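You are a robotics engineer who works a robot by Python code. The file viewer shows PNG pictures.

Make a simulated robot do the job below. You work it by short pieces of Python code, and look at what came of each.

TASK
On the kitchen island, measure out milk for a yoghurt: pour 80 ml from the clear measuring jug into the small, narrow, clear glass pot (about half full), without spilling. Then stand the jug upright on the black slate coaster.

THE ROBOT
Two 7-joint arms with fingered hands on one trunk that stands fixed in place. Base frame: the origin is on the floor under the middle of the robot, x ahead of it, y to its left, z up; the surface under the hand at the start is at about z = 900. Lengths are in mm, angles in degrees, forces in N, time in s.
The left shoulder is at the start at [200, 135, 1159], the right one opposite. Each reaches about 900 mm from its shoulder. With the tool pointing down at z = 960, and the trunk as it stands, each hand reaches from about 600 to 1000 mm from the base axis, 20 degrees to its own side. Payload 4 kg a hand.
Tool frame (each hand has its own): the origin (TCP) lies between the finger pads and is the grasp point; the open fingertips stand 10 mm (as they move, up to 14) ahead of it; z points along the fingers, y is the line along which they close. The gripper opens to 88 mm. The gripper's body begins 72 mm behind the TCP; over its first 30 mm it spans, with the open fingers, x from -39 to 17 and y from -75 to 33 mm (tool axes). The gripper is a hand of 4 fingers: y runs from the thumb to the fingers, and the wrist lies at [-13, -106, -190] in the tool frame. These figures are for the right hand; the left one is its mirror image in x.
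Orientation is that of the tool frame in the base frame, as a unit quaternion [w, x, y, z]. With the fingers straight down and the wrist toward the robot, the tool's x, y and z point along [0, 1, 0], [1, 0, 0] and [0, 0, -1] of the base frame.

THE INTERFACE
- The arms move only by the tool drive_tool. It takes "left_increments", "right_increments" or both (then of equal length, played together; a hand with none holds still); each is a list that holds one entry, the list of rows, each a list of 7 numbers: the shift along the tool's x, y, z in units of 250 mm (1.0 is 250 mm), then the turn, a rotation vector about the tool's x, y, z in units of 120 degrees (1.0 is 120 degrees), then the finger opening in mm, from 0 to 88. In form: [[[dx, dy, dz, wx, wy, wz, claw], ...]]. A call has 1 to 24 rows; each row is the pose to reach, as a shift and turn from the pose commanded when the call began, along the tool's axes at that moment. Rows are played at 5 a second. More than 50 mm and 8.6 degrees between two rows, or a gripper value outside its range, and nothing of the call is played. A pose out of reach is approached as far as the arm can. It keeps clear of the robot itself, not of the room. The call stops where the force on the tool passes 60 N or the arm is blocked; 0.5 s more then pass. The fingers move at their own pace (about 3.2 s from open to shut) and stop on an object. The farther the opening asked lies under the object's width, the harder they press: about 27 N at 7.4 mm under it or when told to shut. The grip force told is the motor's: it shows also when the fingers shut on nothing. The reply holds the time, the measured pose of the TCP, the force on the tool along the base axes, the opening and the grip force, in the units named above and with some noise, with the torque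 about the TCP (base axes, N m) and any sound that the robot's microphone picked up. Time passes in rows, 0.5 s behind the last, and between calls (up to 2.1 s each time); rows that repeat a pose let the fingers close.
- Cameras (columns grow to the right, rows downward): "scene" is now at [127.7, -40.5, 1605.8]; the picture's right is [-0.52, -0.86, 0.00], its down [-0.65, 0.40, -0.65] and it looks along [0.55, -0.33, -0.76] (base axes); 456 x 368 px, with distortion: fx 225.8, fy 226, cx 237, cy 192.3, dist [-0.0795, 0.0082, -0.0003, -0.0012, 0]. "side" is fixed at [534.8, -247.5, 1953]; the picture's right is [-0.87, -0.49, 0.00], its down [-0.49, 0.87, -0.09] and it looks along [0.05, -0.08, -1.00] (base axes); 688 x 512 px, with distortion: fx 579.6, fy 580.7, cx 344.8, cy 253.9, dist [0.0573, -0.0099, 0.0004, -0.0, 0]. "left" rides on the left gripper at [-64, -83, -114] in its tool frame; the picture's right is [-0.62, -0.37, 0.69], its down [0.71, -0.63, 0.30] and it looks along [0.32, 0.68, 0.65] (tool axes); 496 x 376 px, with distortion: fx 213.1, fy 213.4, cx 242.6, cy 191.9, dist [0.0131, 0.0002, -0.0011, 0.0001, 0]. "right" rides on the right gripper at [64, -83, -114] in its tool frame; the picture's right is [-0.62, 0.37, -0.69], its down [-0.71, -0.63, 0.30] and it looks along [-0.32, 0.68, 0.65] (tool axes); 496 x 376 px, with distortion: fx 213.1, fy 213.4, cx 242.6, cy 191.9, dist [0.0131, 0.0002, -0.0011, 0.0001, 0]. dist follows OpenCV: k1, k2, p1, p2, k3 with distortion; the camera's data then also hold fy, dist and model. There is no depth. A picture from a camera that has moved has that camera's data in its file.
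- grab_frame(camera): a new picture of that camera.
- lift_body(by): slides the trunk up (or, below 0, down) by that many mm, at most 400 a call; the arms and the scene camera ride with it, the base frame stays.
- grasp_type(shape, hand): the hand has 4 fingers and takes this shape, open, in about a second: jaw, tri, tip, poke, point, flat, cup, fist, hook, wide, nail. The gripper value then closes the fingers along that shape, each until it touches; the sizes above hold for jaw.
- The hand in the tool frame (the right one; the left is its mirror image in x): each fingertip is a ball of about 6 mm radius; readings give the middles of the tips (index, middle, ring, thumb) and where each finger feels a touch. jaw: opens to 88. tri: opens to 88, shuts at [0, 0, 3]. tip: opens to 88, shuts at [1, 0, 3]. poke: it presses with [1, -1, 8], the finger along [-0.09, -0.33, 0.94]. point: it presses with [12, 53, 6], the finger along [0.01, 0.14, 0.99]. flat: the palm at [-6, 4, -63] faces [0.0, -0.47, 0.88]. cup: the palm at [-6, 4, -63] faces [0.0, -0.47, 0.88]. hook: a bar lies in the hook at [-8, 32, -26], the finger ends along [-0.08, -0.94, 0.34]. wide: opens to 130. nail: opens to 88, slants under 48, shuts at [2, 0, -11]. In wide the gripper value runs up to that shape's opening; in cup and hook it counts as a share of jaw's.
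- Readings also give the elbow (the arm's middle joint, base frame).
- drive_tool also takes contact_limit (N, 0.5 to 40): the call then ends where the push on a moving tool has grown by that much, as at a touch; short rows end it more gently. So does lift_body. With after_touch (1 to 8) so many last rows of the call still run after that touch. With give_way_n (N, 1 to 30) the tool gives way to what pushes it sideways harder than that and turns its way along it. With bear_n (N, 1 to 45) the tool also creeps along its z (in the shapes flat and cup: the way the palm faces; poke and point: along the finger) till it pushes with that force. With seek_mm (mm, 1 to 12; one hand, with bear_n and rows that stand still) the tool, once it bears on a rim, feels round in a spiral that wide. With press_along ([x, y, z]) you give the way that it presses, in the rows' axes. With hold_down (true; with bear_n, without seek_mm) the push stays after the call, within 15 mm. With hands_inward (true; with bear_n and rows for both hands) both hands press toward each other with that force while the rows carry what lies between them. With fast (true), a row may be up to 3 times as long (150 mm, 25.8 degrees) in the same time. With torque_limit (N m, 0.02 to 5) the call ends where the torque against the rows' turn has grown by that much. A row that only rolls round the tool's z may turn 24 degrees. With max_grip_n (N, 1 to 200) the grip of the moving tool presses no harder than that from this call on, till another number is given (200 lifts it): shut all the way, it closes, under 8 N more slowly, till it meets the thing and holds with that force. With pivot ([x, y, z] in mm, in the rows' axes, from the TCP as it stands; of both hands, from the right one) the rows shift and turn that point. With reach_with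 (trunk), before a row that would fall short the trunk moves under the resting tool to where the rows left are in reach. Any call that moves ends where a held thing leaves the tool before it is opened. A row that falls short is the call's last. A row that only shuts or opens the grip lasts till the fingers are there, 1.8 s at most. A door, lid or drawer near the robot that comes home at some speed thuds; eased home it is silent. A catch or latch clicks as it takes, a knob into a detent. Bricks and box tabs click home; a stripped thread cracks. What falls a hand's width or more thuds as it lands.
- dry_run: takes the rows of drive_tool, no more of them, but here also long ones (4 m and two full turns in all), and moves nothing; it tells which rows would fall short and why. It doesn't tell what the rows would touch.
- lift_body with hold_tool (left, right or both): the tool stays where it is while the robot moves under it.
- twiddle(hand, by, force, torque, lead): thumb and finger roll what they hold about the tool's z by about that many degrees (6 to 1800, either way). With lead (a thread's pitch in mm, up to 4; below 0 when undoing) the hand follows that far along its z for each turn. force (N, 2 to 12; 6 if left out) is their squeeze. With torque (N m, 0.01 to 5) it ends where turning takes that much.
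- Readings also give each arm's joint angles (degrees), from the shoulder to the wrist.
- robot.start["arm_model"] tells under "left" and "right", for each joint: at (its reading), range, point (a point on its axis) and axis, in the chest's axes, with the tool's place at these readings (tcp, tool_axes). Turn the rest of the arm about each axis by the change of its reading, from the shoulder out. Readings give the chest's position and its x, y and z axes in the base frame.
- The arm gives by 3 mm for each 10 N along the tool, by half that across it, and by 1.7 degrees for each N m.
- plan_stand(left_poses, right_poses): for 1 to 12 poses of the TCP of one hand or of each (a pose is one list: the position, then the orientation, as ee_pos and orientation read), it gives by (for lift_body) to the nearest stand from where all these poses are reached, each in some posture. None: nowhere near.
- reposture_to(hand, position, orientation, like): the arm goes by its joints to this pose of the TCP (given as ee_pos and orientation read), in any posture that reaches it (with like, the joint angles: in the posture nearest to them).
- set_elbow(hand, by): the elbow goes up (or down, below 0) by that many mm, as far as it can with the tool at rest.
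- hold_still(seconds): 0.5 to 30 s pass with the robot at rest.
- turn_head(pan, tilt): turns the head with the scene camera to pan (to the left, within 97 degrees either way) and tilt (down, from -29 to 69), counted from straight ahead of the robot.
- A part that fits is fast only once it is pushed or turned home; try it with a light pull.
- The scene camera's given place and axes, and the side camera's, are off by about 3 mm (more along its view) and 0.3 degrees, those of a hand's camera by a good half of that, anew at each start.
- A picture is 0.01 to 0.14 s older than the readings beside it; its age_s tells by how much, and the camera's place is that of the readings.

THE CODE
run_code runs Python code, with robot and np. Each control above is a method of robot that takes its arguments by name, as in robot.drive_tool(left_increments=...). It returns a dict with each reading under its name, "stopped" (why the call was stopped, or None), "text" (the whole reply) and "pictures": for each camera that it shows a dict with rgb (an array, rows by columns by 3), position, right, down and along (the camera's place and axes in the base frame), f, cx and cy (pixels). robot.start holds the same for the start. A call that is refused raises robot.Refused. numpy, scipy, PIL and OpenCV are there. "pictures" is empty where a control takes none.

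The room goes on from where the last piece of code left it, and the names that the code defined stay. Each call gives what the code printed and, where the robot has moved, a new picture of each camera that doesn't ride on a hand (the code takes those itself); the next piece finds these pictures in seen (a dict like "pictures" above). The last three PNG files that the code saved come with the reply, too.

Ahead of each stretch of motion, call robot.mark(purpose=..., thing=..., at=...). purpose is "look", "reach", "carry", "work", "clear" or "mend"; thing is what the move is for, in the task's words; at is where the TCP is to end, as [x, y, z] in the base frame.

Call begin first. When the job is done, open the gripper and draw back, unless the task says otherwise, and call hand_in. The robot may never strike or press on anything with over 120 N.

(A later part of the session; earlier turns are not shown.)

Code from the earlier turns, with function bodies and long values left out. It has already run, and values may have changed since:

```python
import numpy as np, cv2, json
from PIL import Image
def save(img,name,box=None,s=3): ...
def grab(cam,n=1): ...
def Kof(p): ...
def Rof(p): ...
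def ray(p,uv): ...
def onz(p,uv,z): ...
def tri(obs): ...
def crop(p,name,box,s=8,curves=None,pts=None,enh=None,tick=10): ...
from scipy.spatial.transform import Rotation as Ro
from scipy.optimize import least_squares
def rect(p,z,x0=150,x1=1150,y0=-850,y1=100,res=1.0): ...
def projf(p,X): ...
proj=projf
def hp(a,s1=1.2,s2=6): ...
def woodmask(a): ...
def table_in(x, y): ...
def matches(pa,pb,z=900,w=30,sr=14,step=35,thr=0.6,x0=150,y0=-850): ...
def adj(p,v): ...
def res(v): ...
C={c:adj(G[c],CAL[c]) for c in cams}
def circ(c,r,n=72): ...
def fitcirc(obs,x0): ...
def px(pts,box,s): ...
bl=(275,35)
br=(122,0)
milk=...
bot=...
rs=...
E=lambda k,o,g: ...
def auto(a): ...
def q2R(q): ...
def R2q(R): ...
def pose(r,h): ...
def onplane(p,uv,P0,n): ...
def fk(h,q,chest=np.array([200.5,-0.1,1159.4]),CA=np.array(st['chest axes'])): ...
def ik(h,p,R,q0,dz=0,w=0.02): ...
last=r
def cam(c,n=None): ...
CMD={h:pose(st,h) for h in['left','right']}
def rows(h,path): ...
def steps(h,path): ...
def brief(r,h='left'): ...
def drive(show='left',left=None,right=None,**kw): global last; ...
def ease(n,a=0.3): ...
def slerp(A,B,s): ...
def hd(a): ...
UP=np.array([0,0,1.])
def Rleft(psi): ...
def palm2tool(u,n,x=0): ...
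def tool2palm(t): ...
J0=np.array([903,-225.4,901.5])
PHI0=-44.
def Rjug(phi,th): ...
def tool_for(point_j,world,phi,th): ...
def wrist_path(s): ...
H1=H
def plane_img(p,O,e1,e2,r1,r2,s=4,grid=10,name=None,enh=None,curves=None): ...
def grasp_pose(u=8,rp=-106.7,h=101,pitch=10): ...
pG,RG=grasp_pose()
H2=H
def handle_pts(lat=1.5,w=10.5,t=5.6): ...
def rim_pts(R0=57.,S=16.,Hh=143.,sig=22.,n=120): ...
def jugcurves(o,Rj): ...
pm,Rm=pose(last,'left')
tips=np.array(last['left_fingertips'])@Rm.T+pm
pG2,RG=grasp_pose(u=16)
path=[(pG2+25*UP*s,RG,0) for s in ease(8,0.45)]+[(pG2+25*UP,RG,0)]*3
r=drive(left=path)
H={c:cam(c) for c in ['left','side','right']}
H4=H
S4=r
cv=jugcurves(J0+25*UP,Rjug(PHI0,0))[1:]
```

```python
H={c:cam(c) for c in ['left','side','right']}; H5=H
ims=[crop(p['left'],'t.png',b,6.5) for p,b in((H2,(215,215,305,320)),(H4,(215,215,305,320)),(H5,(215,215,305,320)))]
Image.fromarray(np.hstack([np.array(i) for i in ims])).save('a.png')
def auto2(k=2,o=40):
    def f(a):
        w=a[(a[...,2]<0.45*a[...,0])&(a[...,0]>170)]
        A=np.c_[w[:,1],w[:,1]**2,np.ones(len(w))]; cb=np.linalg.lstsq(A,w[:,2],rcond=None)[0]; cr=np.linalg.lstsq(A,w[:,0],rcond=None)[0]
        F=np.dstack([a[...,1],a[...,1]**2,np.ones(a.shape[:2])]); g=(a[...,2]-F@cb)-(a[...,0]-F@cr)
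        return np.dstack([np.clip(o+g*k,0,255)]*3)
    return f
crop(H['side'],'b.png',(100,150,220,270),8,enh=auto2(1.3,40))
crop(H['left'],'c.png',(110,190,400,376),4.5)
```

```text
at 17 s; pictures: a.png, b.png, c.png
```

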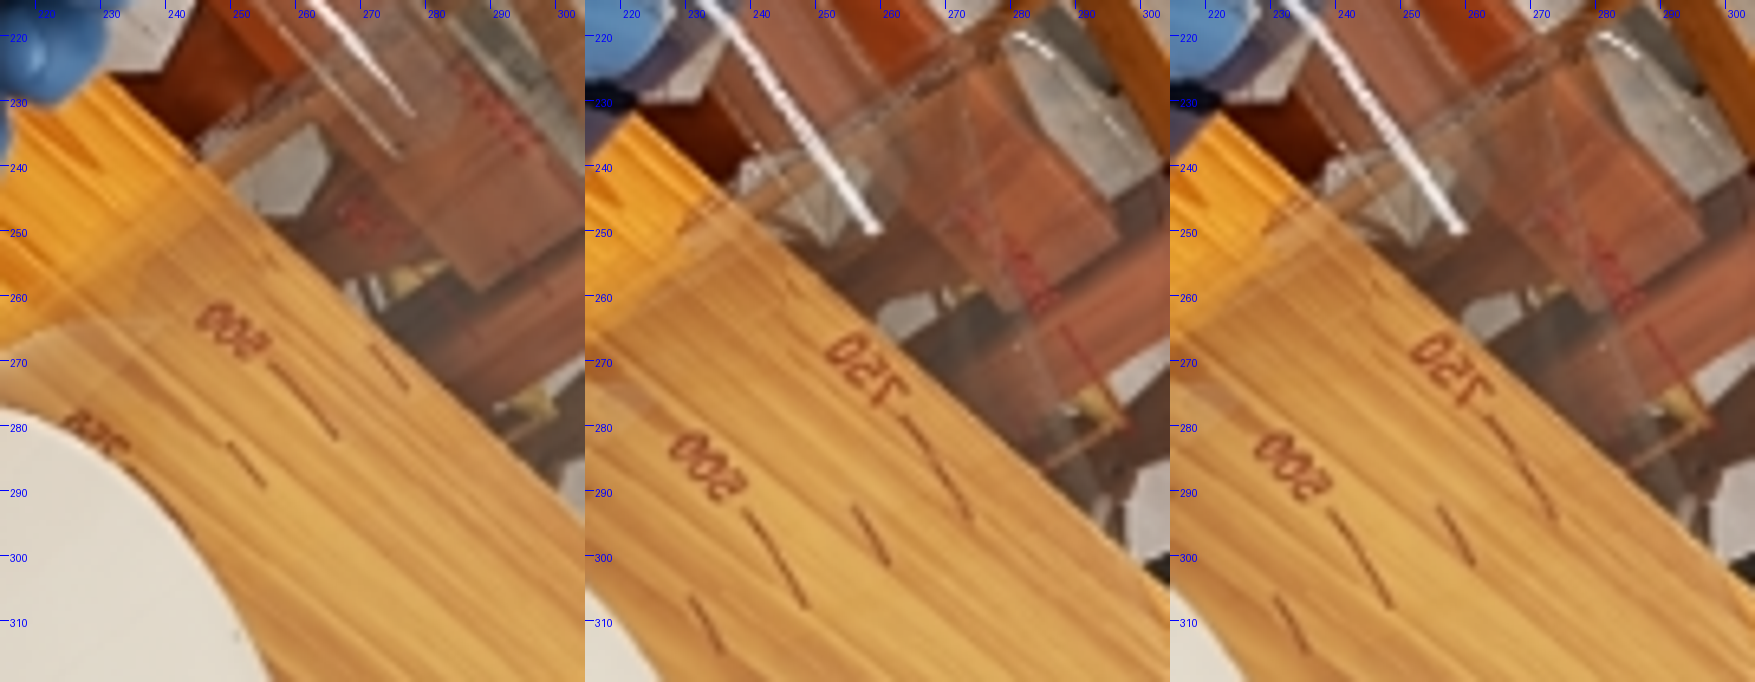

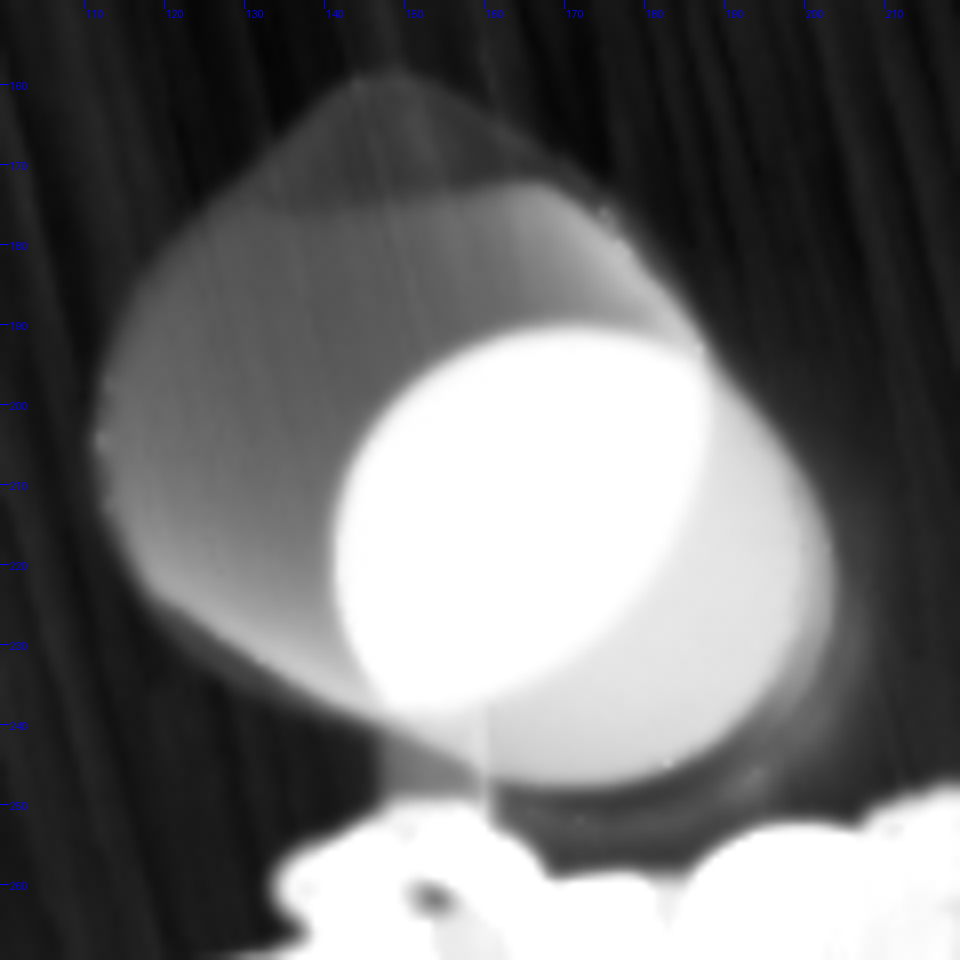

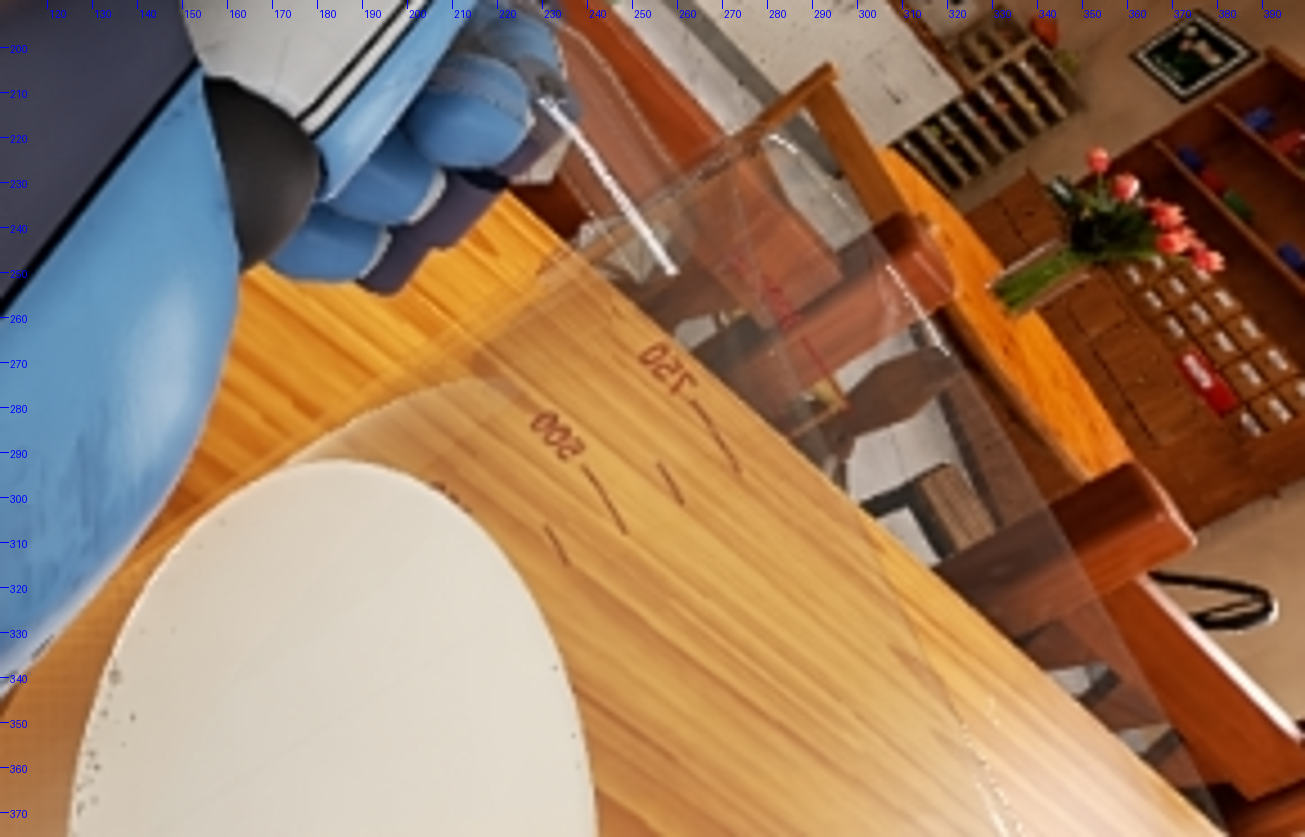

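```python
def curve_dist(p,X,uv,closed=True):
    c=proj(p,X); a=c; b=np.roll(c,-1,0)
    if not closed: a=a[:-1]; b=b[:-1]
    d=b-a; w=uv[:,None]-a[None]; t=np.clip((w*d).sum(2)/((d*d).sum(1)+1e-12),0,1); e=w-t[...,None]*d; D=np.linalg.norm(e,axis=2); i=D.argmin(1); k=np.arange(len(uv))
    return D[k,i]*np.sign(d[i,0]*e[k,i,1]-d[i,1]*e[k,i,0])
def rimm(m,n=180):
    a=np.linspace(-180,180,n,endpoint=False); b=np.exp(-(a/m['sig'])**2); rr=m['a']+m['b']*m['H']+m['t']+m['S']*b
    return np.c_[rr*np.cos(np.radians(a)),rr*np.sin(np.radians(a)),m['H']-m['drop']*b]
def surf(m,o,Rj,z,n=120):
    a=np.linspace(0,2*np.pi,n,endpoint=False); e=np.c_[np.cos(a),np.sin(a),0*a]; w=Rj[2]; k=e@w
    h=(z-o[2]-m['a']*k)/(m['b']*k+w[2]); return (e*(m['a']+m['b']*h)[:,None]+h[:,None]*UP)@Rj.T+o
def wallpt(m,h,a): r_=m['a']+m['b']*h+2; return np.array([r_*np.cos(np.radians(a)),r_*np.sin(np.radians(a)),h])
def marks(m): return {k:wallpt(m,m['h'+k[:3]],m['a'+k[3]]) for k in['375s','375e','500l','500e','625s','625e','750l','750e']}
bb=(215,215)
mk0={'375s':(228,442),'375e':(265,489),'500l':(270,364),'500e':(338,439),'625s':(371,345),'625e':(408,391)}
mk5={'375s':(1275,597),'375e':(1308,655),'500l':(1330,510),'500e':(1392,608),'625s':(1439,505),'625e':(1474,566),'750l':(1487,415),'750e':(1558,522)}
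mk1={'375s':(466,394),'375e':(492,421),'500l':(485,348),'500e':(533,386)}
obs0=dict(rim=[(C['side'],rs),(C['left'],px([(228,608),(335,582),(585,345),(607,295),(350,135),(320,165),(155,385),(118,490),(150,575),(400,108),(470,113),(560,127),(605,175)],bl,9)),
  (C['right'],px([(660,130),(530,66),(780,235),(850,345),(912,475)],br,10)),(H1['left'],px([(622,89),(758,197),(860,275),(985,520),(1060,590),(1150,660),(850,375),(690,205)],(200,200),4.2)),
  (H2['left'],px([(705,457),(940,905),(1000,985),(1060,1050),(1130,1130),(815,580)],(120,90),4))],
  milk=milk+[(H2['left'],px([(350,749),(290,775),(247,870),(238,970),(255,1110),(420,768),(510,850),(570,970),(595,1100)],(120,90),4)),(H1['left'],px([(340,396),(285,425),(272,490),(290,600),(350,730),(420,430),(520,540),(600,700)],(200,200),4.2))],
  bot=bot,marks=[(H2['left'],{k:px(v,bb,6.5) for k,v in mk0.items()}),(H1['left'],{k:px(v,(200,200),4.2) for k,v in mk1.items()})])
b5=(110,190)
obs5=dict(rim=[(H5['side'],px([(395,70),(350,82),(440,84),(520,130),(605,210),(700,345),(712,400),(690,505),(630,610),(540,685),(440,712),(150,595),(98,440),(120,320),(190,228),(280,140)],(100,150),8)),
  (H5['left'],px([(745,131),(785,143),(915,300),(1010,450),(1160,700),(1005,820),(900,610),(835,475),(745,225)],b5,4.5)),(H5['right'],px([(925,395),(665,65)],(80,0),7))],
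  milk=[(H5['side'],px([(570,326),(440,365),(355,470),(335,570),(375,680),(570,787),(700,748),(780,660),(802,550)],(100,150),8)),
  (H5['left'],px([(340,460),(230,495),(140,595),(85,730),(68,825),(450,497),(540,600),(585,730),(598,820)],b5,4.5)),
  (H5['right'],px([(545,311),(478,375),(500,455),(650,360),(715,450),(730,515),(665,566),(570,530)],(80,0),7))],
  bot=[(H5['right'],px([(625,613),(560,592),(490,530),(457,465)],(80,0),7)),(H5['side'],px([(748,555),(720,655),(650,718),(580,733)],(80,130),6))],
  marks=[(H5['left'],{k:px((v[0]-1170,v[1]),bb,6.5) for k,v in mk5.items()})])
m0=dict(a=47.5,b=.06,H=142,t=1.5,S=15,sig=22,drop=2,h375=52,h500=67,h625=82,h750=96,al=108,**{'as':98},ae=85,rb=48.5,hb=2.5)
keys=list(m0)
def jres(m,o,Rj,z,ob):
    r=[]
    for p,uv in ob.get('rim',[]): r.append(curve_dist(p,rimm(m)@Rj.T+o,uv)*p_w(p,o))
    for p,uv in ob.get('milk',[]): r.append(curve_dist(p,surf(m,o,Rj,z),uv)*p_w(p,o))
    for p,uv in ob.get('bot',[]): r.append(curve_dist(p,circ((0,0,m['hb']),m['rb'],120)@Rj.T+o,uv)*p_w(p,o))
    for p,d in ob.get('marks',[]):
        mm=marks(m); r+= [(proj(p,Rj@mm[k]+o)[0]-d[k])*2 for k in d]
    return np.concatenate(r)
def p_w(p,o): return np.clip(np.linalg.norm(p['position']-o-70*UP)/p['f'],0.7,2)
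def Rj3(v): return Ro.from_euler('ZYX',v,degrees=True).as_matrix()
def f(v):
    m=dict(zip(keys,v[11:]))
    return np.r_[jres(m,np.r_[v[:2],901.5],Rjug(v[2],0),v[3],obs0),jres(m,v[4:7],Rj3(v[7:10]),v[10],obs5),(m['t']-1.5)*3,(m['hb']-2.5)]
s=least_squares(f,np.r_[903,-225.4,-44,938.6,873,-232,915,-62,5,0,952,[m0[k] for k in keys]],loss='soft_l1',x_scale='jac')
JM=dict(zip(keys,s.x[11:])); print(s.x[:11].round(1),{k:round(v,3) for k,v in JM.items()},np.abs(s.fun).mean())
o5,Rj5,z5=s.x[4:7],Rj3(s.x[7:10]),s.x[10]; zm0=s.x[3]
vol=lambda h,m=JM,h0=0:np.pi*((m['a']+m['b']*h)**3-(m['a']+m['b']*h0)**3)/3/m['b']/1000
print([round(vol(JM[k]),1) for k in('h375','h500','h625','h750')],vol(zm0-901.5),vol((z5-o5[2])/Rj5[2,2]))
cv=[rimm(JM)@Rj5.T+o5,surf(JM,o5,Rj5,z5),circ((0,0,0),50)@Rj5.T+o5,np.array(list(marks(JM).values()))@Rj5.T+o5]
crop(H5['left'],'a.png',(110,190,400,376),4.5,curves=cv)
crop(H5['side'],'b.png',(100,150,220,270),8,curves=cv)
crop(H5['right'],'c.png',(120,0,230,100),9,curves=cv)
```

```text
[ 9.027e+02 -2.257e+02 -4.480e+01  9.393e+02  8.682e+02 -2.298e+02
  9.106e+02 -5.430e+01  6.000e+00 -6.000e-01  9.500e+02] {'a': np.float64(47.341), 'b': np.float64(0.069), 'H': np.float64(142.27), 't': np.float64(1.468), 'S': np.float64(12.212), 'sig': np.float64(20.369), 'drop': np.float64(-1.398), 'h375': np.float64(52.051), 'h500': np.float64(66.561), 'h625': np.float64(80.216), 'h750': np.float64(93.657), 'al': np.float64(85.264), 'as': np.float64(77.435), 'ae': np.float64(67.818), 'rb': np.float64(49.025), 'hb': np.float64(2.5)} 0.8636432454406332
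[np.float64(394.8), np.float64(515.3), np.float64(633.0), np.float64(753.0)] 281.10018840319714 295.1773811999372
at 17 s; pictures: a.png, b.png, c.png
```

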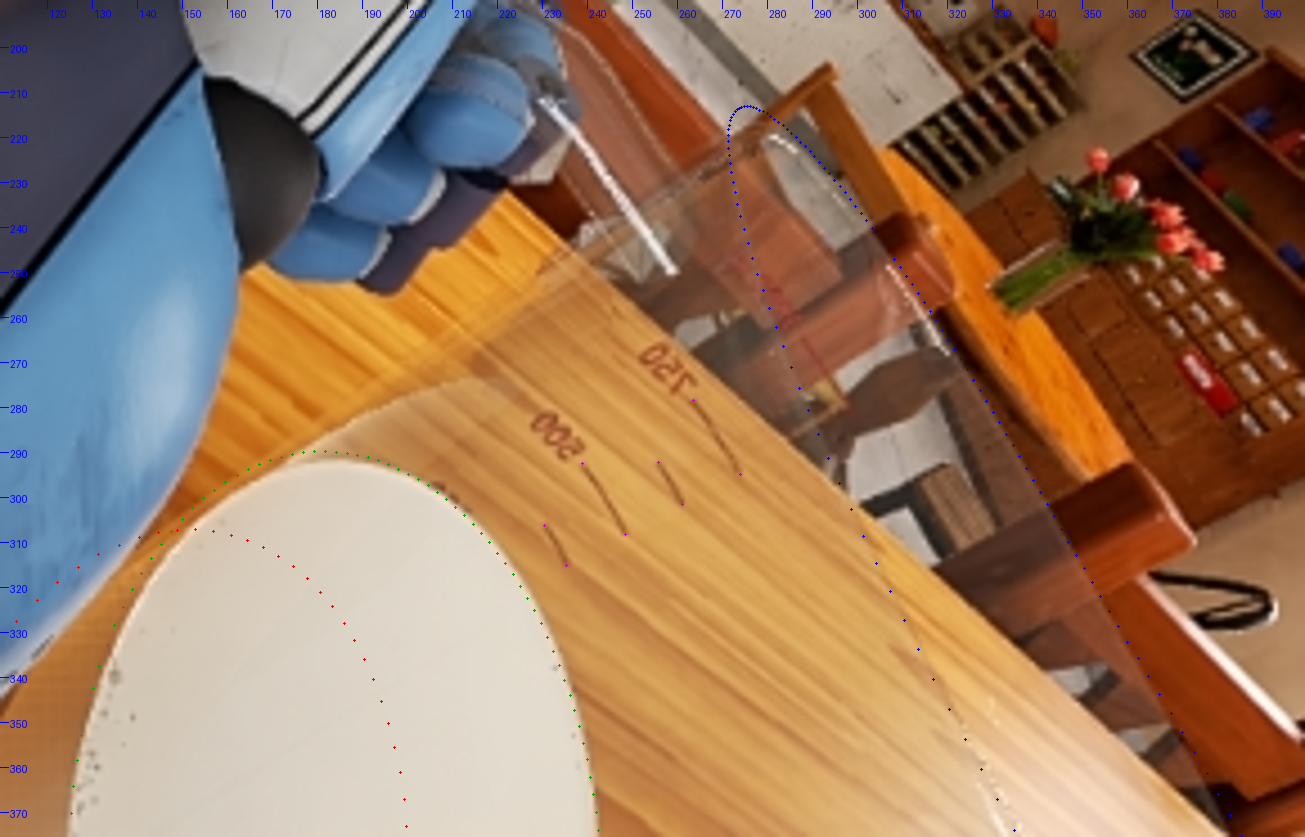

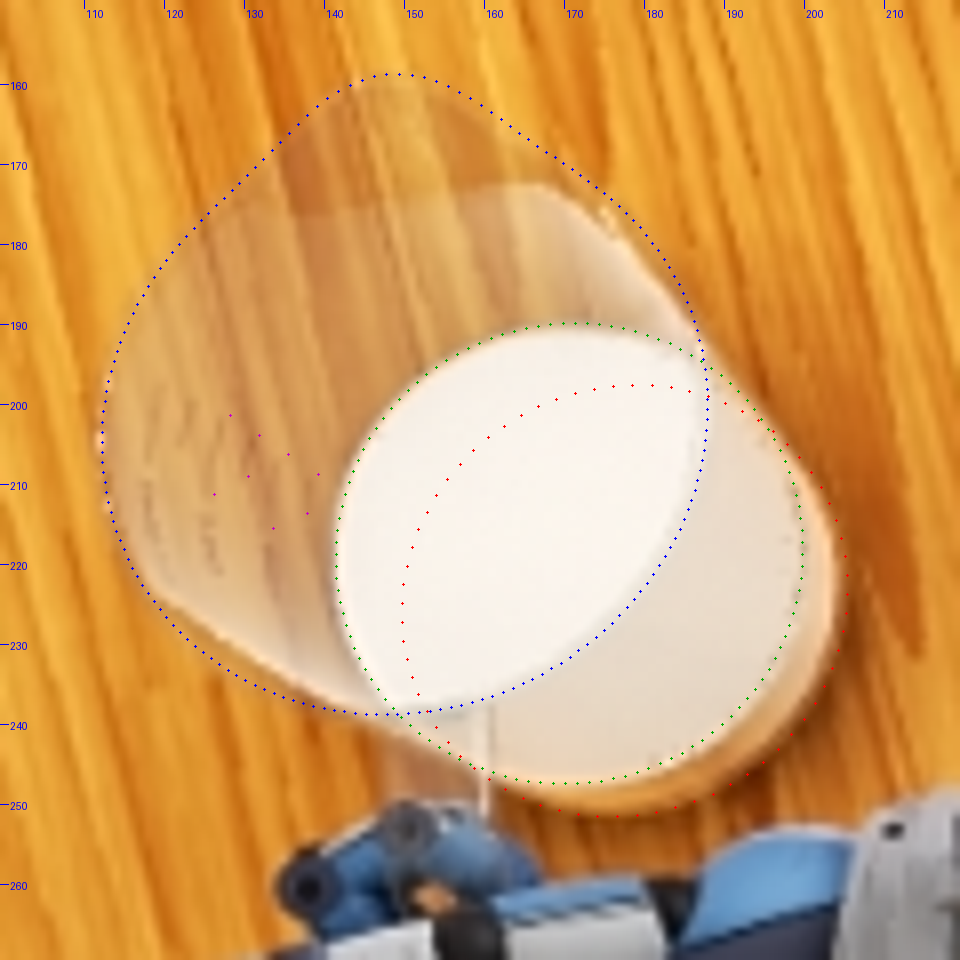

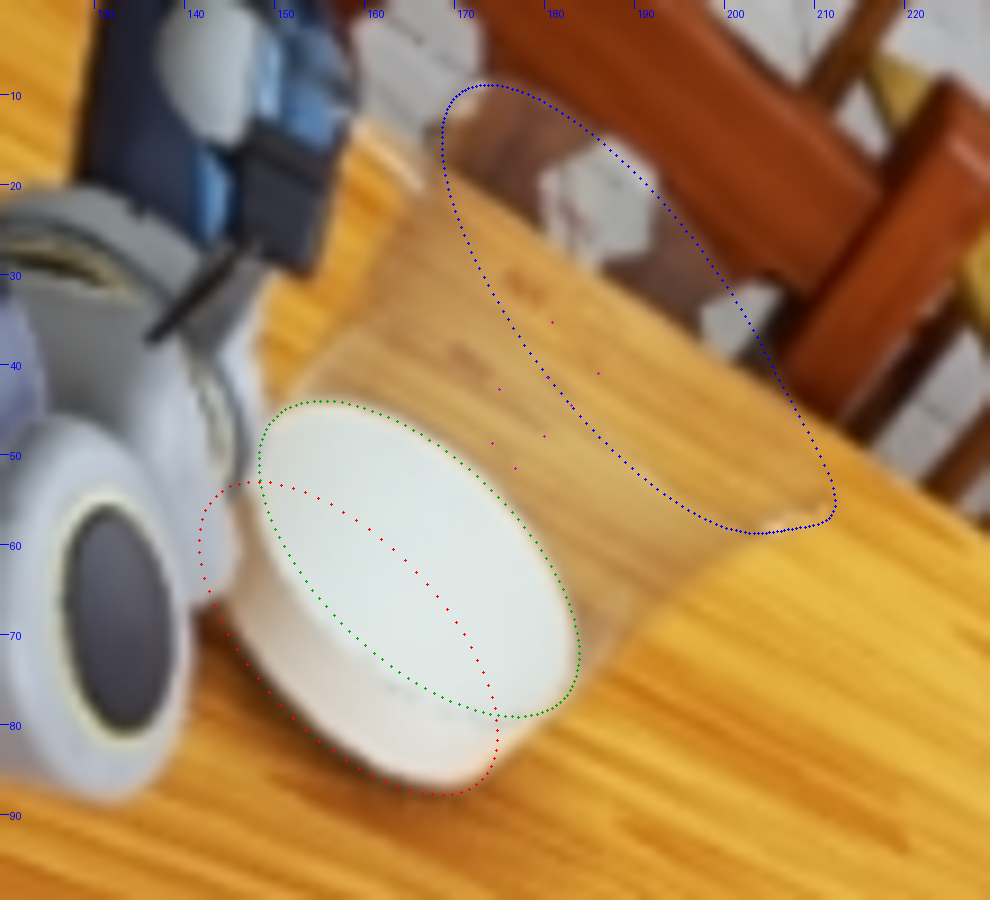

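```python
pm,Rm=pose(S4,'left')
Rj_t=Rm.T@Rj5; pj_t=Rm.T@(o5-pm); LIP=np.array([71,0,142.])
def cavity(m,h0=2.5,hs=100,S=None):
    hh=np.arange(h0+.5,m['H'],1.0); aa=np.arange(1,180,2.); fr=(np.arange(40)+.5)/40
    Hh,A,F=np.meshgrid(hh,aa,fr,indexing='ij'); S=m['S'] if S is None else S
    R=m['a']+m['b']*Hh+S*np.exp(-(A/m['sig'])**2)*np.clip((Hh-hs)/(m['H']-hs),0,1)**2
    return (R*F*np.cos(np.radians(A))).ravel(),Hh.ravel(),(2*R*R*F/40*np.radians(2)/1000).ravel()
CV=cavity(JM)
def keep(th,CV=CV,lip=(69.5,142),head=0):
    c,s_=np.cos(np.radians(th)),np.sin(np.radians(th)); return CV[2][CV[1]*c-CV[0]*s_<lip[1]*c-lip[0]*s_+head].sum()
CV0=cavity(JM,S=0)
for th in range(52,80,2): print(th,round(keep(th)),round(keep(th,CV0,(57.2,142))))
pR=np.array([345,-555,968.]); RR=Ro.from_euler('z',8,degrees=True).as_matrix()@CMD['right'][1]
p0,R0=CMD['right']
pathR=[(p0+(pR-p0)*s,slerp(R0,RR,s),88) for s in ease(14,0.4)]
print(steps('right',pathR),robot.dry_run(right_increments=rows('right',pathR))['text'])
q,e,pts=ik('right',pR,RR,np.array(last['right_joint angles'])); print(q.round(),pts[3].round(),pts[5].round())
def virt(c,pa,Ra,pb,Rb):
    v=dict(c); D=Rb@Ra.T; v['position']=pb+D@(c['position']-pa); v['right'],v['down'],v['along']=Rof(c)@D.T; return v
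v=virt(H5['right'],p0,R0,pR,RR); print(v['position'],proj(v,[[504,-457,901],[504,-457,971],[504,-457,1050],[600,-350,980]]))
for phi in(-115,-135):
  qq=np.array(last['left_joint angles'])
  for lip,ph,th in [((850,-330,1080),-65,0),((700,-400,1090),-95,5),((560,-410,1070),phi,25),((515,-445,1020),phi,48),((508,-452,990),phi,60),((508,-452,985),phi,72),((700,-510,1055),-105,0)]:
    p,R=tool_for(LIP,lip,ph,th); qq,e,pts=ik('left',p,R,qq,w=0.1); print(ph,th,p.round(),qq.round(),round(e,1),pts[3].round(),pts[5].round(),(p+R@[-64,-83,-114]).round())
```

```text
52 411 542
54 365 499
56 320 454
58 277 410
60 236 367
62 198 326
64 163 286
66 130 248
68 101 211
70 75 177
72 51 145
74 32 116
76 17 88
78 6 63
(np.float64(33.5), np.float64(0.89)) every row is in reach
right fingertips at the last pose, as now bent (base frame): [[390.0, -542.0, 967.0], [393.0, -556.0, 966.0], [395.0, -570.0, 969.0], [293.0, -561.0, 969.0]]
[  89.   39.    6.  111.   51.   45. -134.] [ 206. -392. 1415.] [ 242. -582. 1158.]
[ 253.81533247 -502.50234516 1083.52002278] [[214.74116763 108.03974486]
 [251.92942363  73.35956726]
 [316.06751492  13.11561085]
 [242.81049968 -17.78578283]]
-65 0 [ 827. -207. 1061.] [-35.  67.  10.  81.  48. -81.  74.] 0.1 [ 480.  -67. 1266.] [ 614. -224. 1019.] [ 680. -218. 1107.]
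-95 5 [ 742. -281. 1082.] [-35.  57.   9. 102.  21. -77.  84.] 0.2 [ 458.  -56. 1326.] [ 550. -185. 1046.] [ 608. -221. 1132.]
-115 25 [ 638. -317. 1104.] [-40.  45.   6. 118.   4. -72.  75.] 0.1 [ 412.  -47. 1390.] [ 493. -154. 1097.] [ 524. -233. 1168.]
-115 48 [ 583. -372. 1097.] [-54.  41.   3. 116.  19. -63.  49.] 0.2 [ 356.  -80. 1406.] [ 437. -213. 1125.] [ 458. -313. 1167.]
-115 60 [ 569. -396. 1085.] [-60.  42.   0. 113.  26. -58.  35.] 0.1 [ 334.  -97. 1403.] [ 419. -243. 1129.] [ 438. -350. 1154.]
-115 72 [ 559. -415. 1094.] [-66.  41.  -3. 109.  35. -52.  19.] 0.2 [ 310. -103. 1409.] [ 406. -273. 1153.] [ 423. -382. 1158.]
-105 0 [ 761. -401. 1036.] [-40.  73.  11.  73.  15. -65.  85.] 0.4 [ 466.  -99. 1233.] [ 588. -277.  994.] [ 641. -315. 1082.]
-65 0 [ 827. -207. 1061.] [-35.  67.  10.  81.  48. -81.  74.] 0.1 [ 480.  -67. 1266.] [ 614. -224. 1019.] [ 680. -218. 1107.]
-95 5 [ 742. -281. 1082.] [-35.  57.   9. 102.  21. -77.  84.] 0.2 [ 458.  -56. 1326.] [ 550. -185. 1046.] [ 608. -221. 1132.]
-135 25 [ 665. -349. 1104.] [-35.  50.   2. 103. -27. -65.  91.] 0.3 [ 443.  -37. 1365.] [ 585. -147. 1097.] [ 587. -231. 1168.]
-135 48 [ 604. -400. 1097.] [-50.  45.  -4. 107. -15. -57.  68.] 0.2 [ 384.  -77. 1388.] [ 521. -201. 1125.] [ 507. -302. 1167.]
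-135 60 [ 584. -420. 1085.] [-57.  45.  -8. 106.  -9. -53.  56.] 0.1 [ 357.  -97. 1389.] [ 496. -226. 1129.] [ 477. -332. 1154.]
-135 72 [ 569. -435. 1094.] [-64.  43. -13. 106.  -3. -47.  45.] 0.1 [ 325. -106. 1400.] [ 473. -249. 1153.] [ 452. -357. 1158.]
-105 0 [ 761. -401. 1036.] [-42.  72.   7.  73.  16. -65.  88.] 0.3 [ 458. -107. 1234.] [ 588. -277.  994.] [ 641. -315. 1082.]
at 17 s; pictures: scene, side
```

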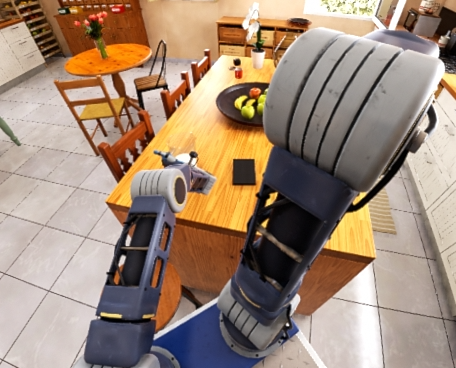

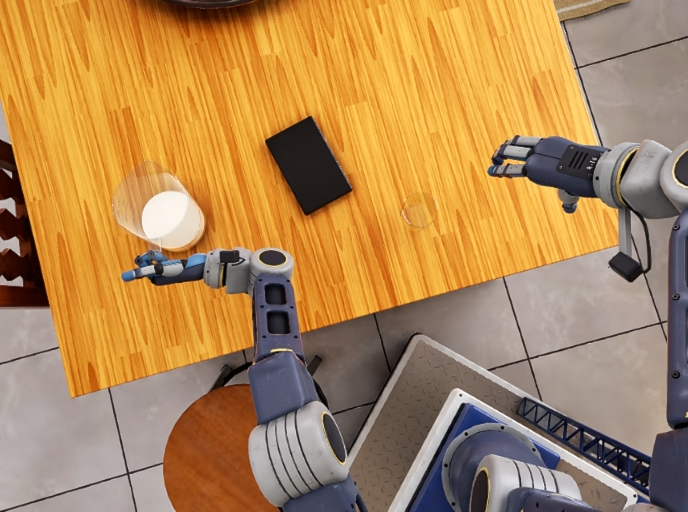

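```python
pR=np.array([375,-550,958.]); RR=Ro.from_euler('ZY',[8,-12],degrees=True).as_matrix()@CMD['right'][1]
p0,R0=CMD['right']
pathR=[(p0+(pR-p0)*s,slerp(R0,RR,s),88) for s in ease(14,0.4)]
d=robot.dry_run(right_increments=rows('right',pathR))['text']; print(d)
assert 'every row' in d
robot.mark(purpose="look",thing="small clear glass pot (its fill level)",at=[float(x) for x in pR])
r=drive(right=pathR,show='both'); S6=r
H={c:cam(c,24 if c!='side' else 3) for c in ['left','side','right']}; H6=H
save(H['right']['rgb'],'a.png',None,2.5)
u=proj(H['right'],[504,-457,940])[0].astype(int); BP=(u[0]-60,u[1]-60,u[0]+60,u[1]+55); print(BP)
crop(H['right'],'b.png',BP,9)
ims=[crop(p['left'],'t.png',(215,215,305,320),6.5) for p in(H5,H6)]
Image.fromarray(np.hstack([np.array(i) for i in ims])).save('c.png')
```

```text
every row is in reach
right fingertips at the last pose, as now bent (base frame): [[420.0, -537.0, 968.0], [423.0, -551.0, 967.0], [424.0, -565.0, 970.0], [324.0, -556.0, 948.0]]
right err [-0.9 -0.2  1.6] [0.04 0.21 0.09] stopped None
t: 20.6
left_ee_pos: [873.2, -181.5, 1038.0]
left_orientation: [0.746, 0.066, 0.649, -0.131]
left_ft_force: [-0.2, -0.3, -4.6]
left_ft_torque: [0.24, -0.07, -0.03]
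left_finger_gap: 0.0
left_finger_force: 26.8
left_shape: hook
left_fingertips: [[-6.1, -5.4, -51.2], [8.3, -2.0, -54.7], [22.7, -1.6, -56.6], [-42.1, 40.4, -34.8]]
left_touch: [[-6.9, -3.6, -53.3], [8.2, 0.1, -56.5], [25.3, 14.6, -54.9], [-15.6, -6.1, -60.4]]
left_joint angles: [-33.7, 73.9, 9.0, 66.1, 56.7, -78.9, 60.4]
left_elbow: [493.9, -67.5, 1224.8]
right_ee_pos: [374.1, -550.2, 959.6]
right_orientation: [0.067, 0.652, 0.751, 0.077]
right_ft_force: [-0.2, 0.0, 0.2]
right_ft_torque: [-0.04, 0.01, 0.02]
right_finger_gap: 87.8
right_finger_force: 0.1
right_shape: jaw
right_fingertips: [[5.1, 48.9, 2.2], [-9.5, 50.3, 3.3], [-23.3, 50.2, -0.4], [0.5, -49.9, 0.9]]
right_joint angles: [87.4, 43.1, 1.9, 111.0, 65.1, 54.2, -147.6]
right_elbow: [214.2, -408.7, 1397.6]
right joints allow a turn about the tool's z of: [330.0, -150.0]
chest position: [200.6, -1.2, 1158.4]
(np.int64(151), np.int64(52), np.int64(271), np.int64(167))
at 21 s; pictures: scene, side, b.png, t.png, c.png
```

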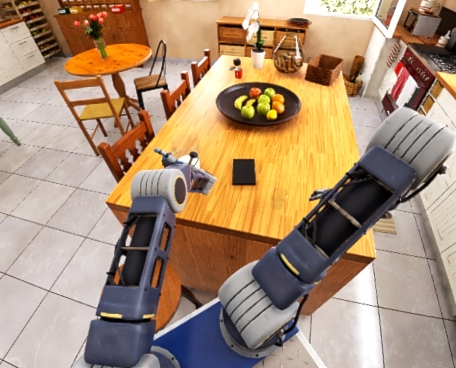

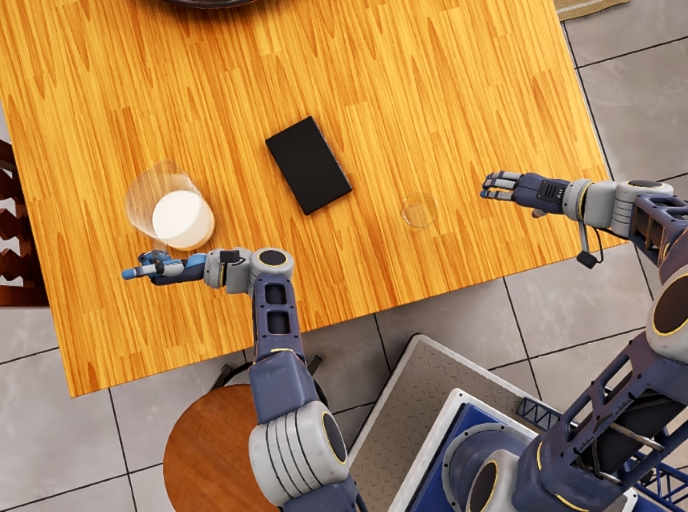

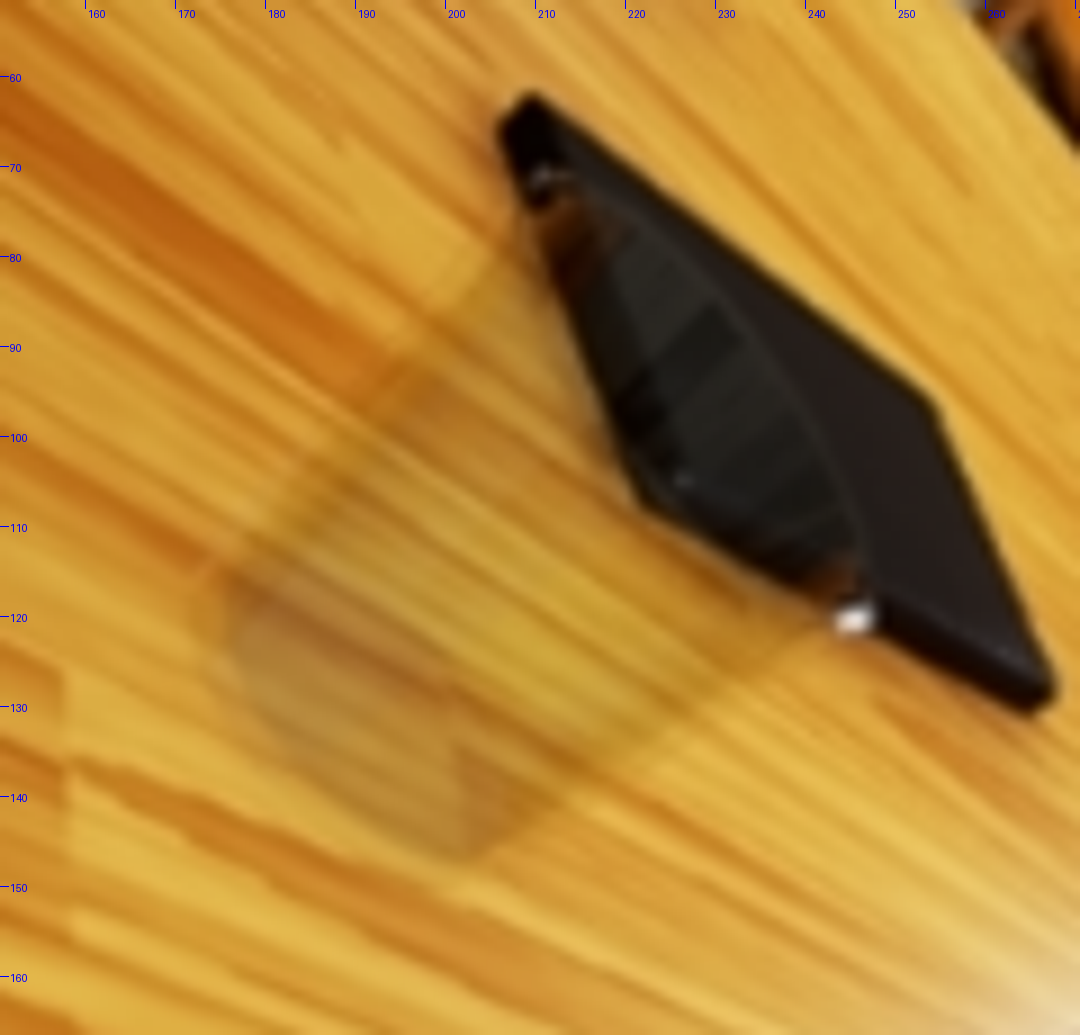

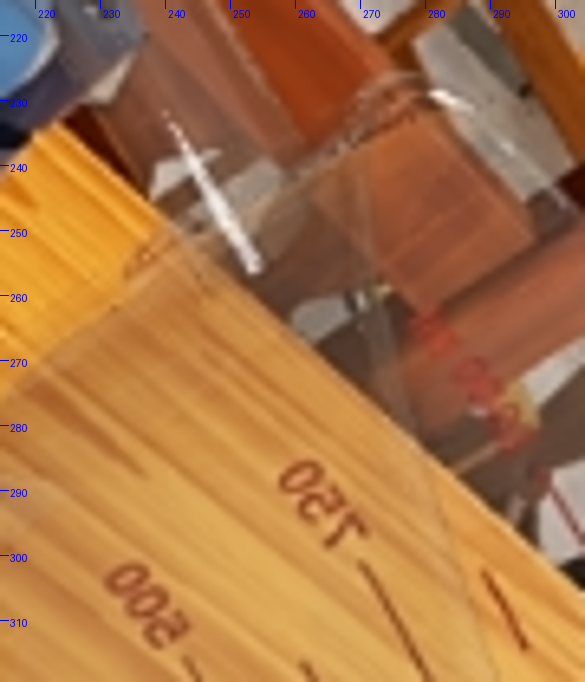

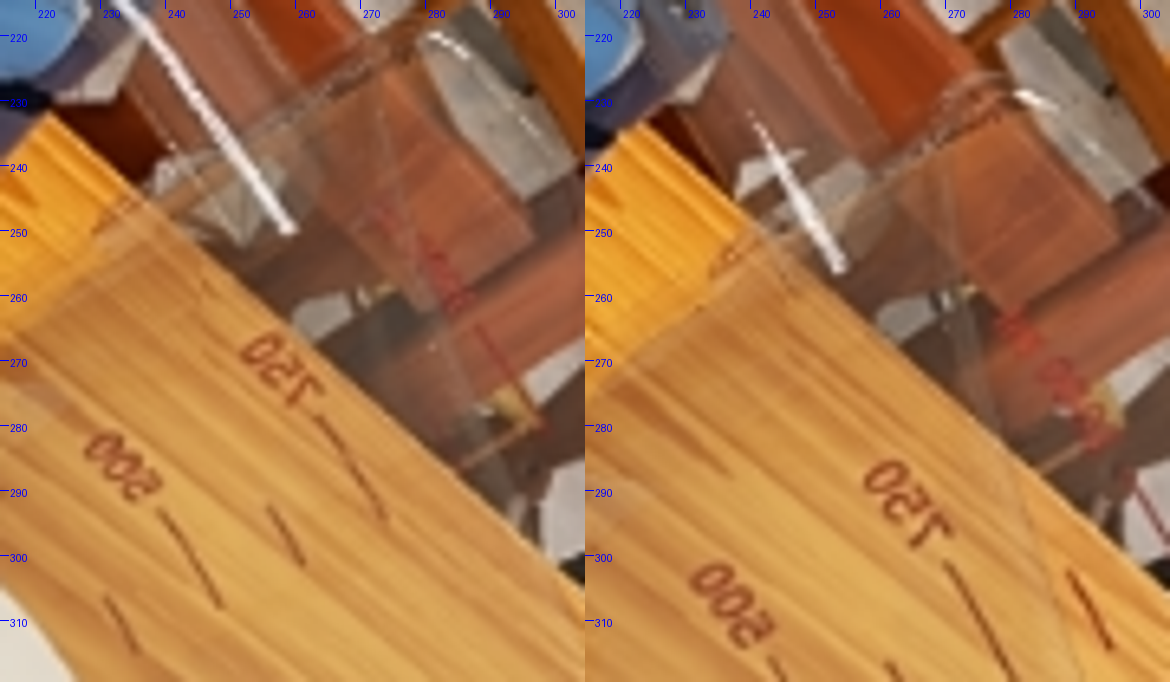

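```python
r=robot.hold_still(seconds=3); last=r; S7=r; brief(r)
print(tool2palm(np.array(S6['left_fingertips'])).round(1)); print(tool2palm(np.array(r['left_fingertips'])).round(1))
H={c:cam(c,24 if c!='side' else 3) for c in ['left','side','right']}; H7=H
def side_by(ps,name,box,s,vert=False,**kw):
    ims=[np.array(crop(p,'/tmp/t.jpg',box,s,**kw)) for p in ps]; Image.fromarray((np.vstack if vert else np.hstack)(ims)).save(name)
side_by([H6['left'],H7['left']],'a.png',(80,170,400,376),3.5,True)
side_by([H5['side'],H6['side'],H7['side']],'b.png',(105,150,235,290),4.5)
save(H['right']['rgb'],'c.png',None,2.5)
```

```text
t: 23.6
left_ee_pos: [873.2, -181.5, 1038.1]
left_orientation: [0.746, 0.066, 0.649, -0.131]
left_ft_force: [-0.5, -0.2, -4.4]
left_mean force: [0.05, -0.1, -4.06]
left_ft_torque: [0.22, -0.04, 0.01]
left_finger_gap: 0.0
left_finger_force: 26.9
left_shape: hook
left_fingertips: [[-6.5, -5.8, -51.7], [8.3, -2.0, -54.7], [22.7, -1.6, -56.6], [-42.1, 40.4, -34.8]]
left_touch: [[-7.1, -2.6, -52.4], [8.3, 0.2, -56.4], [24.9, 15.8, -55.8], [-14.4, -6.4, -60.6]]
left_joint angles: [-33.7, 73.9, 9.0, 66.1, 56.7, -78.9, 60.4]
left_elbow: [493.9, -67.5, 1224.8]
chest position: [200.6, -1.2, 1158.4]
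[[ -6.1  -2.7  14.8]
 [  8.3  -1.4  10.1]
 [ 22.7  -1.9   8.3]
 [-42.1  45.4   7.7]]
[[ -6.5  -3.3  14.6]
 [  8.3  -1.4  10.1]
 [ 22.7  -1.9   8.3]
 [-42.1  45.4   7.7]]
at 24 s; pictures: scene, side, a.png, b.png, c.png
```

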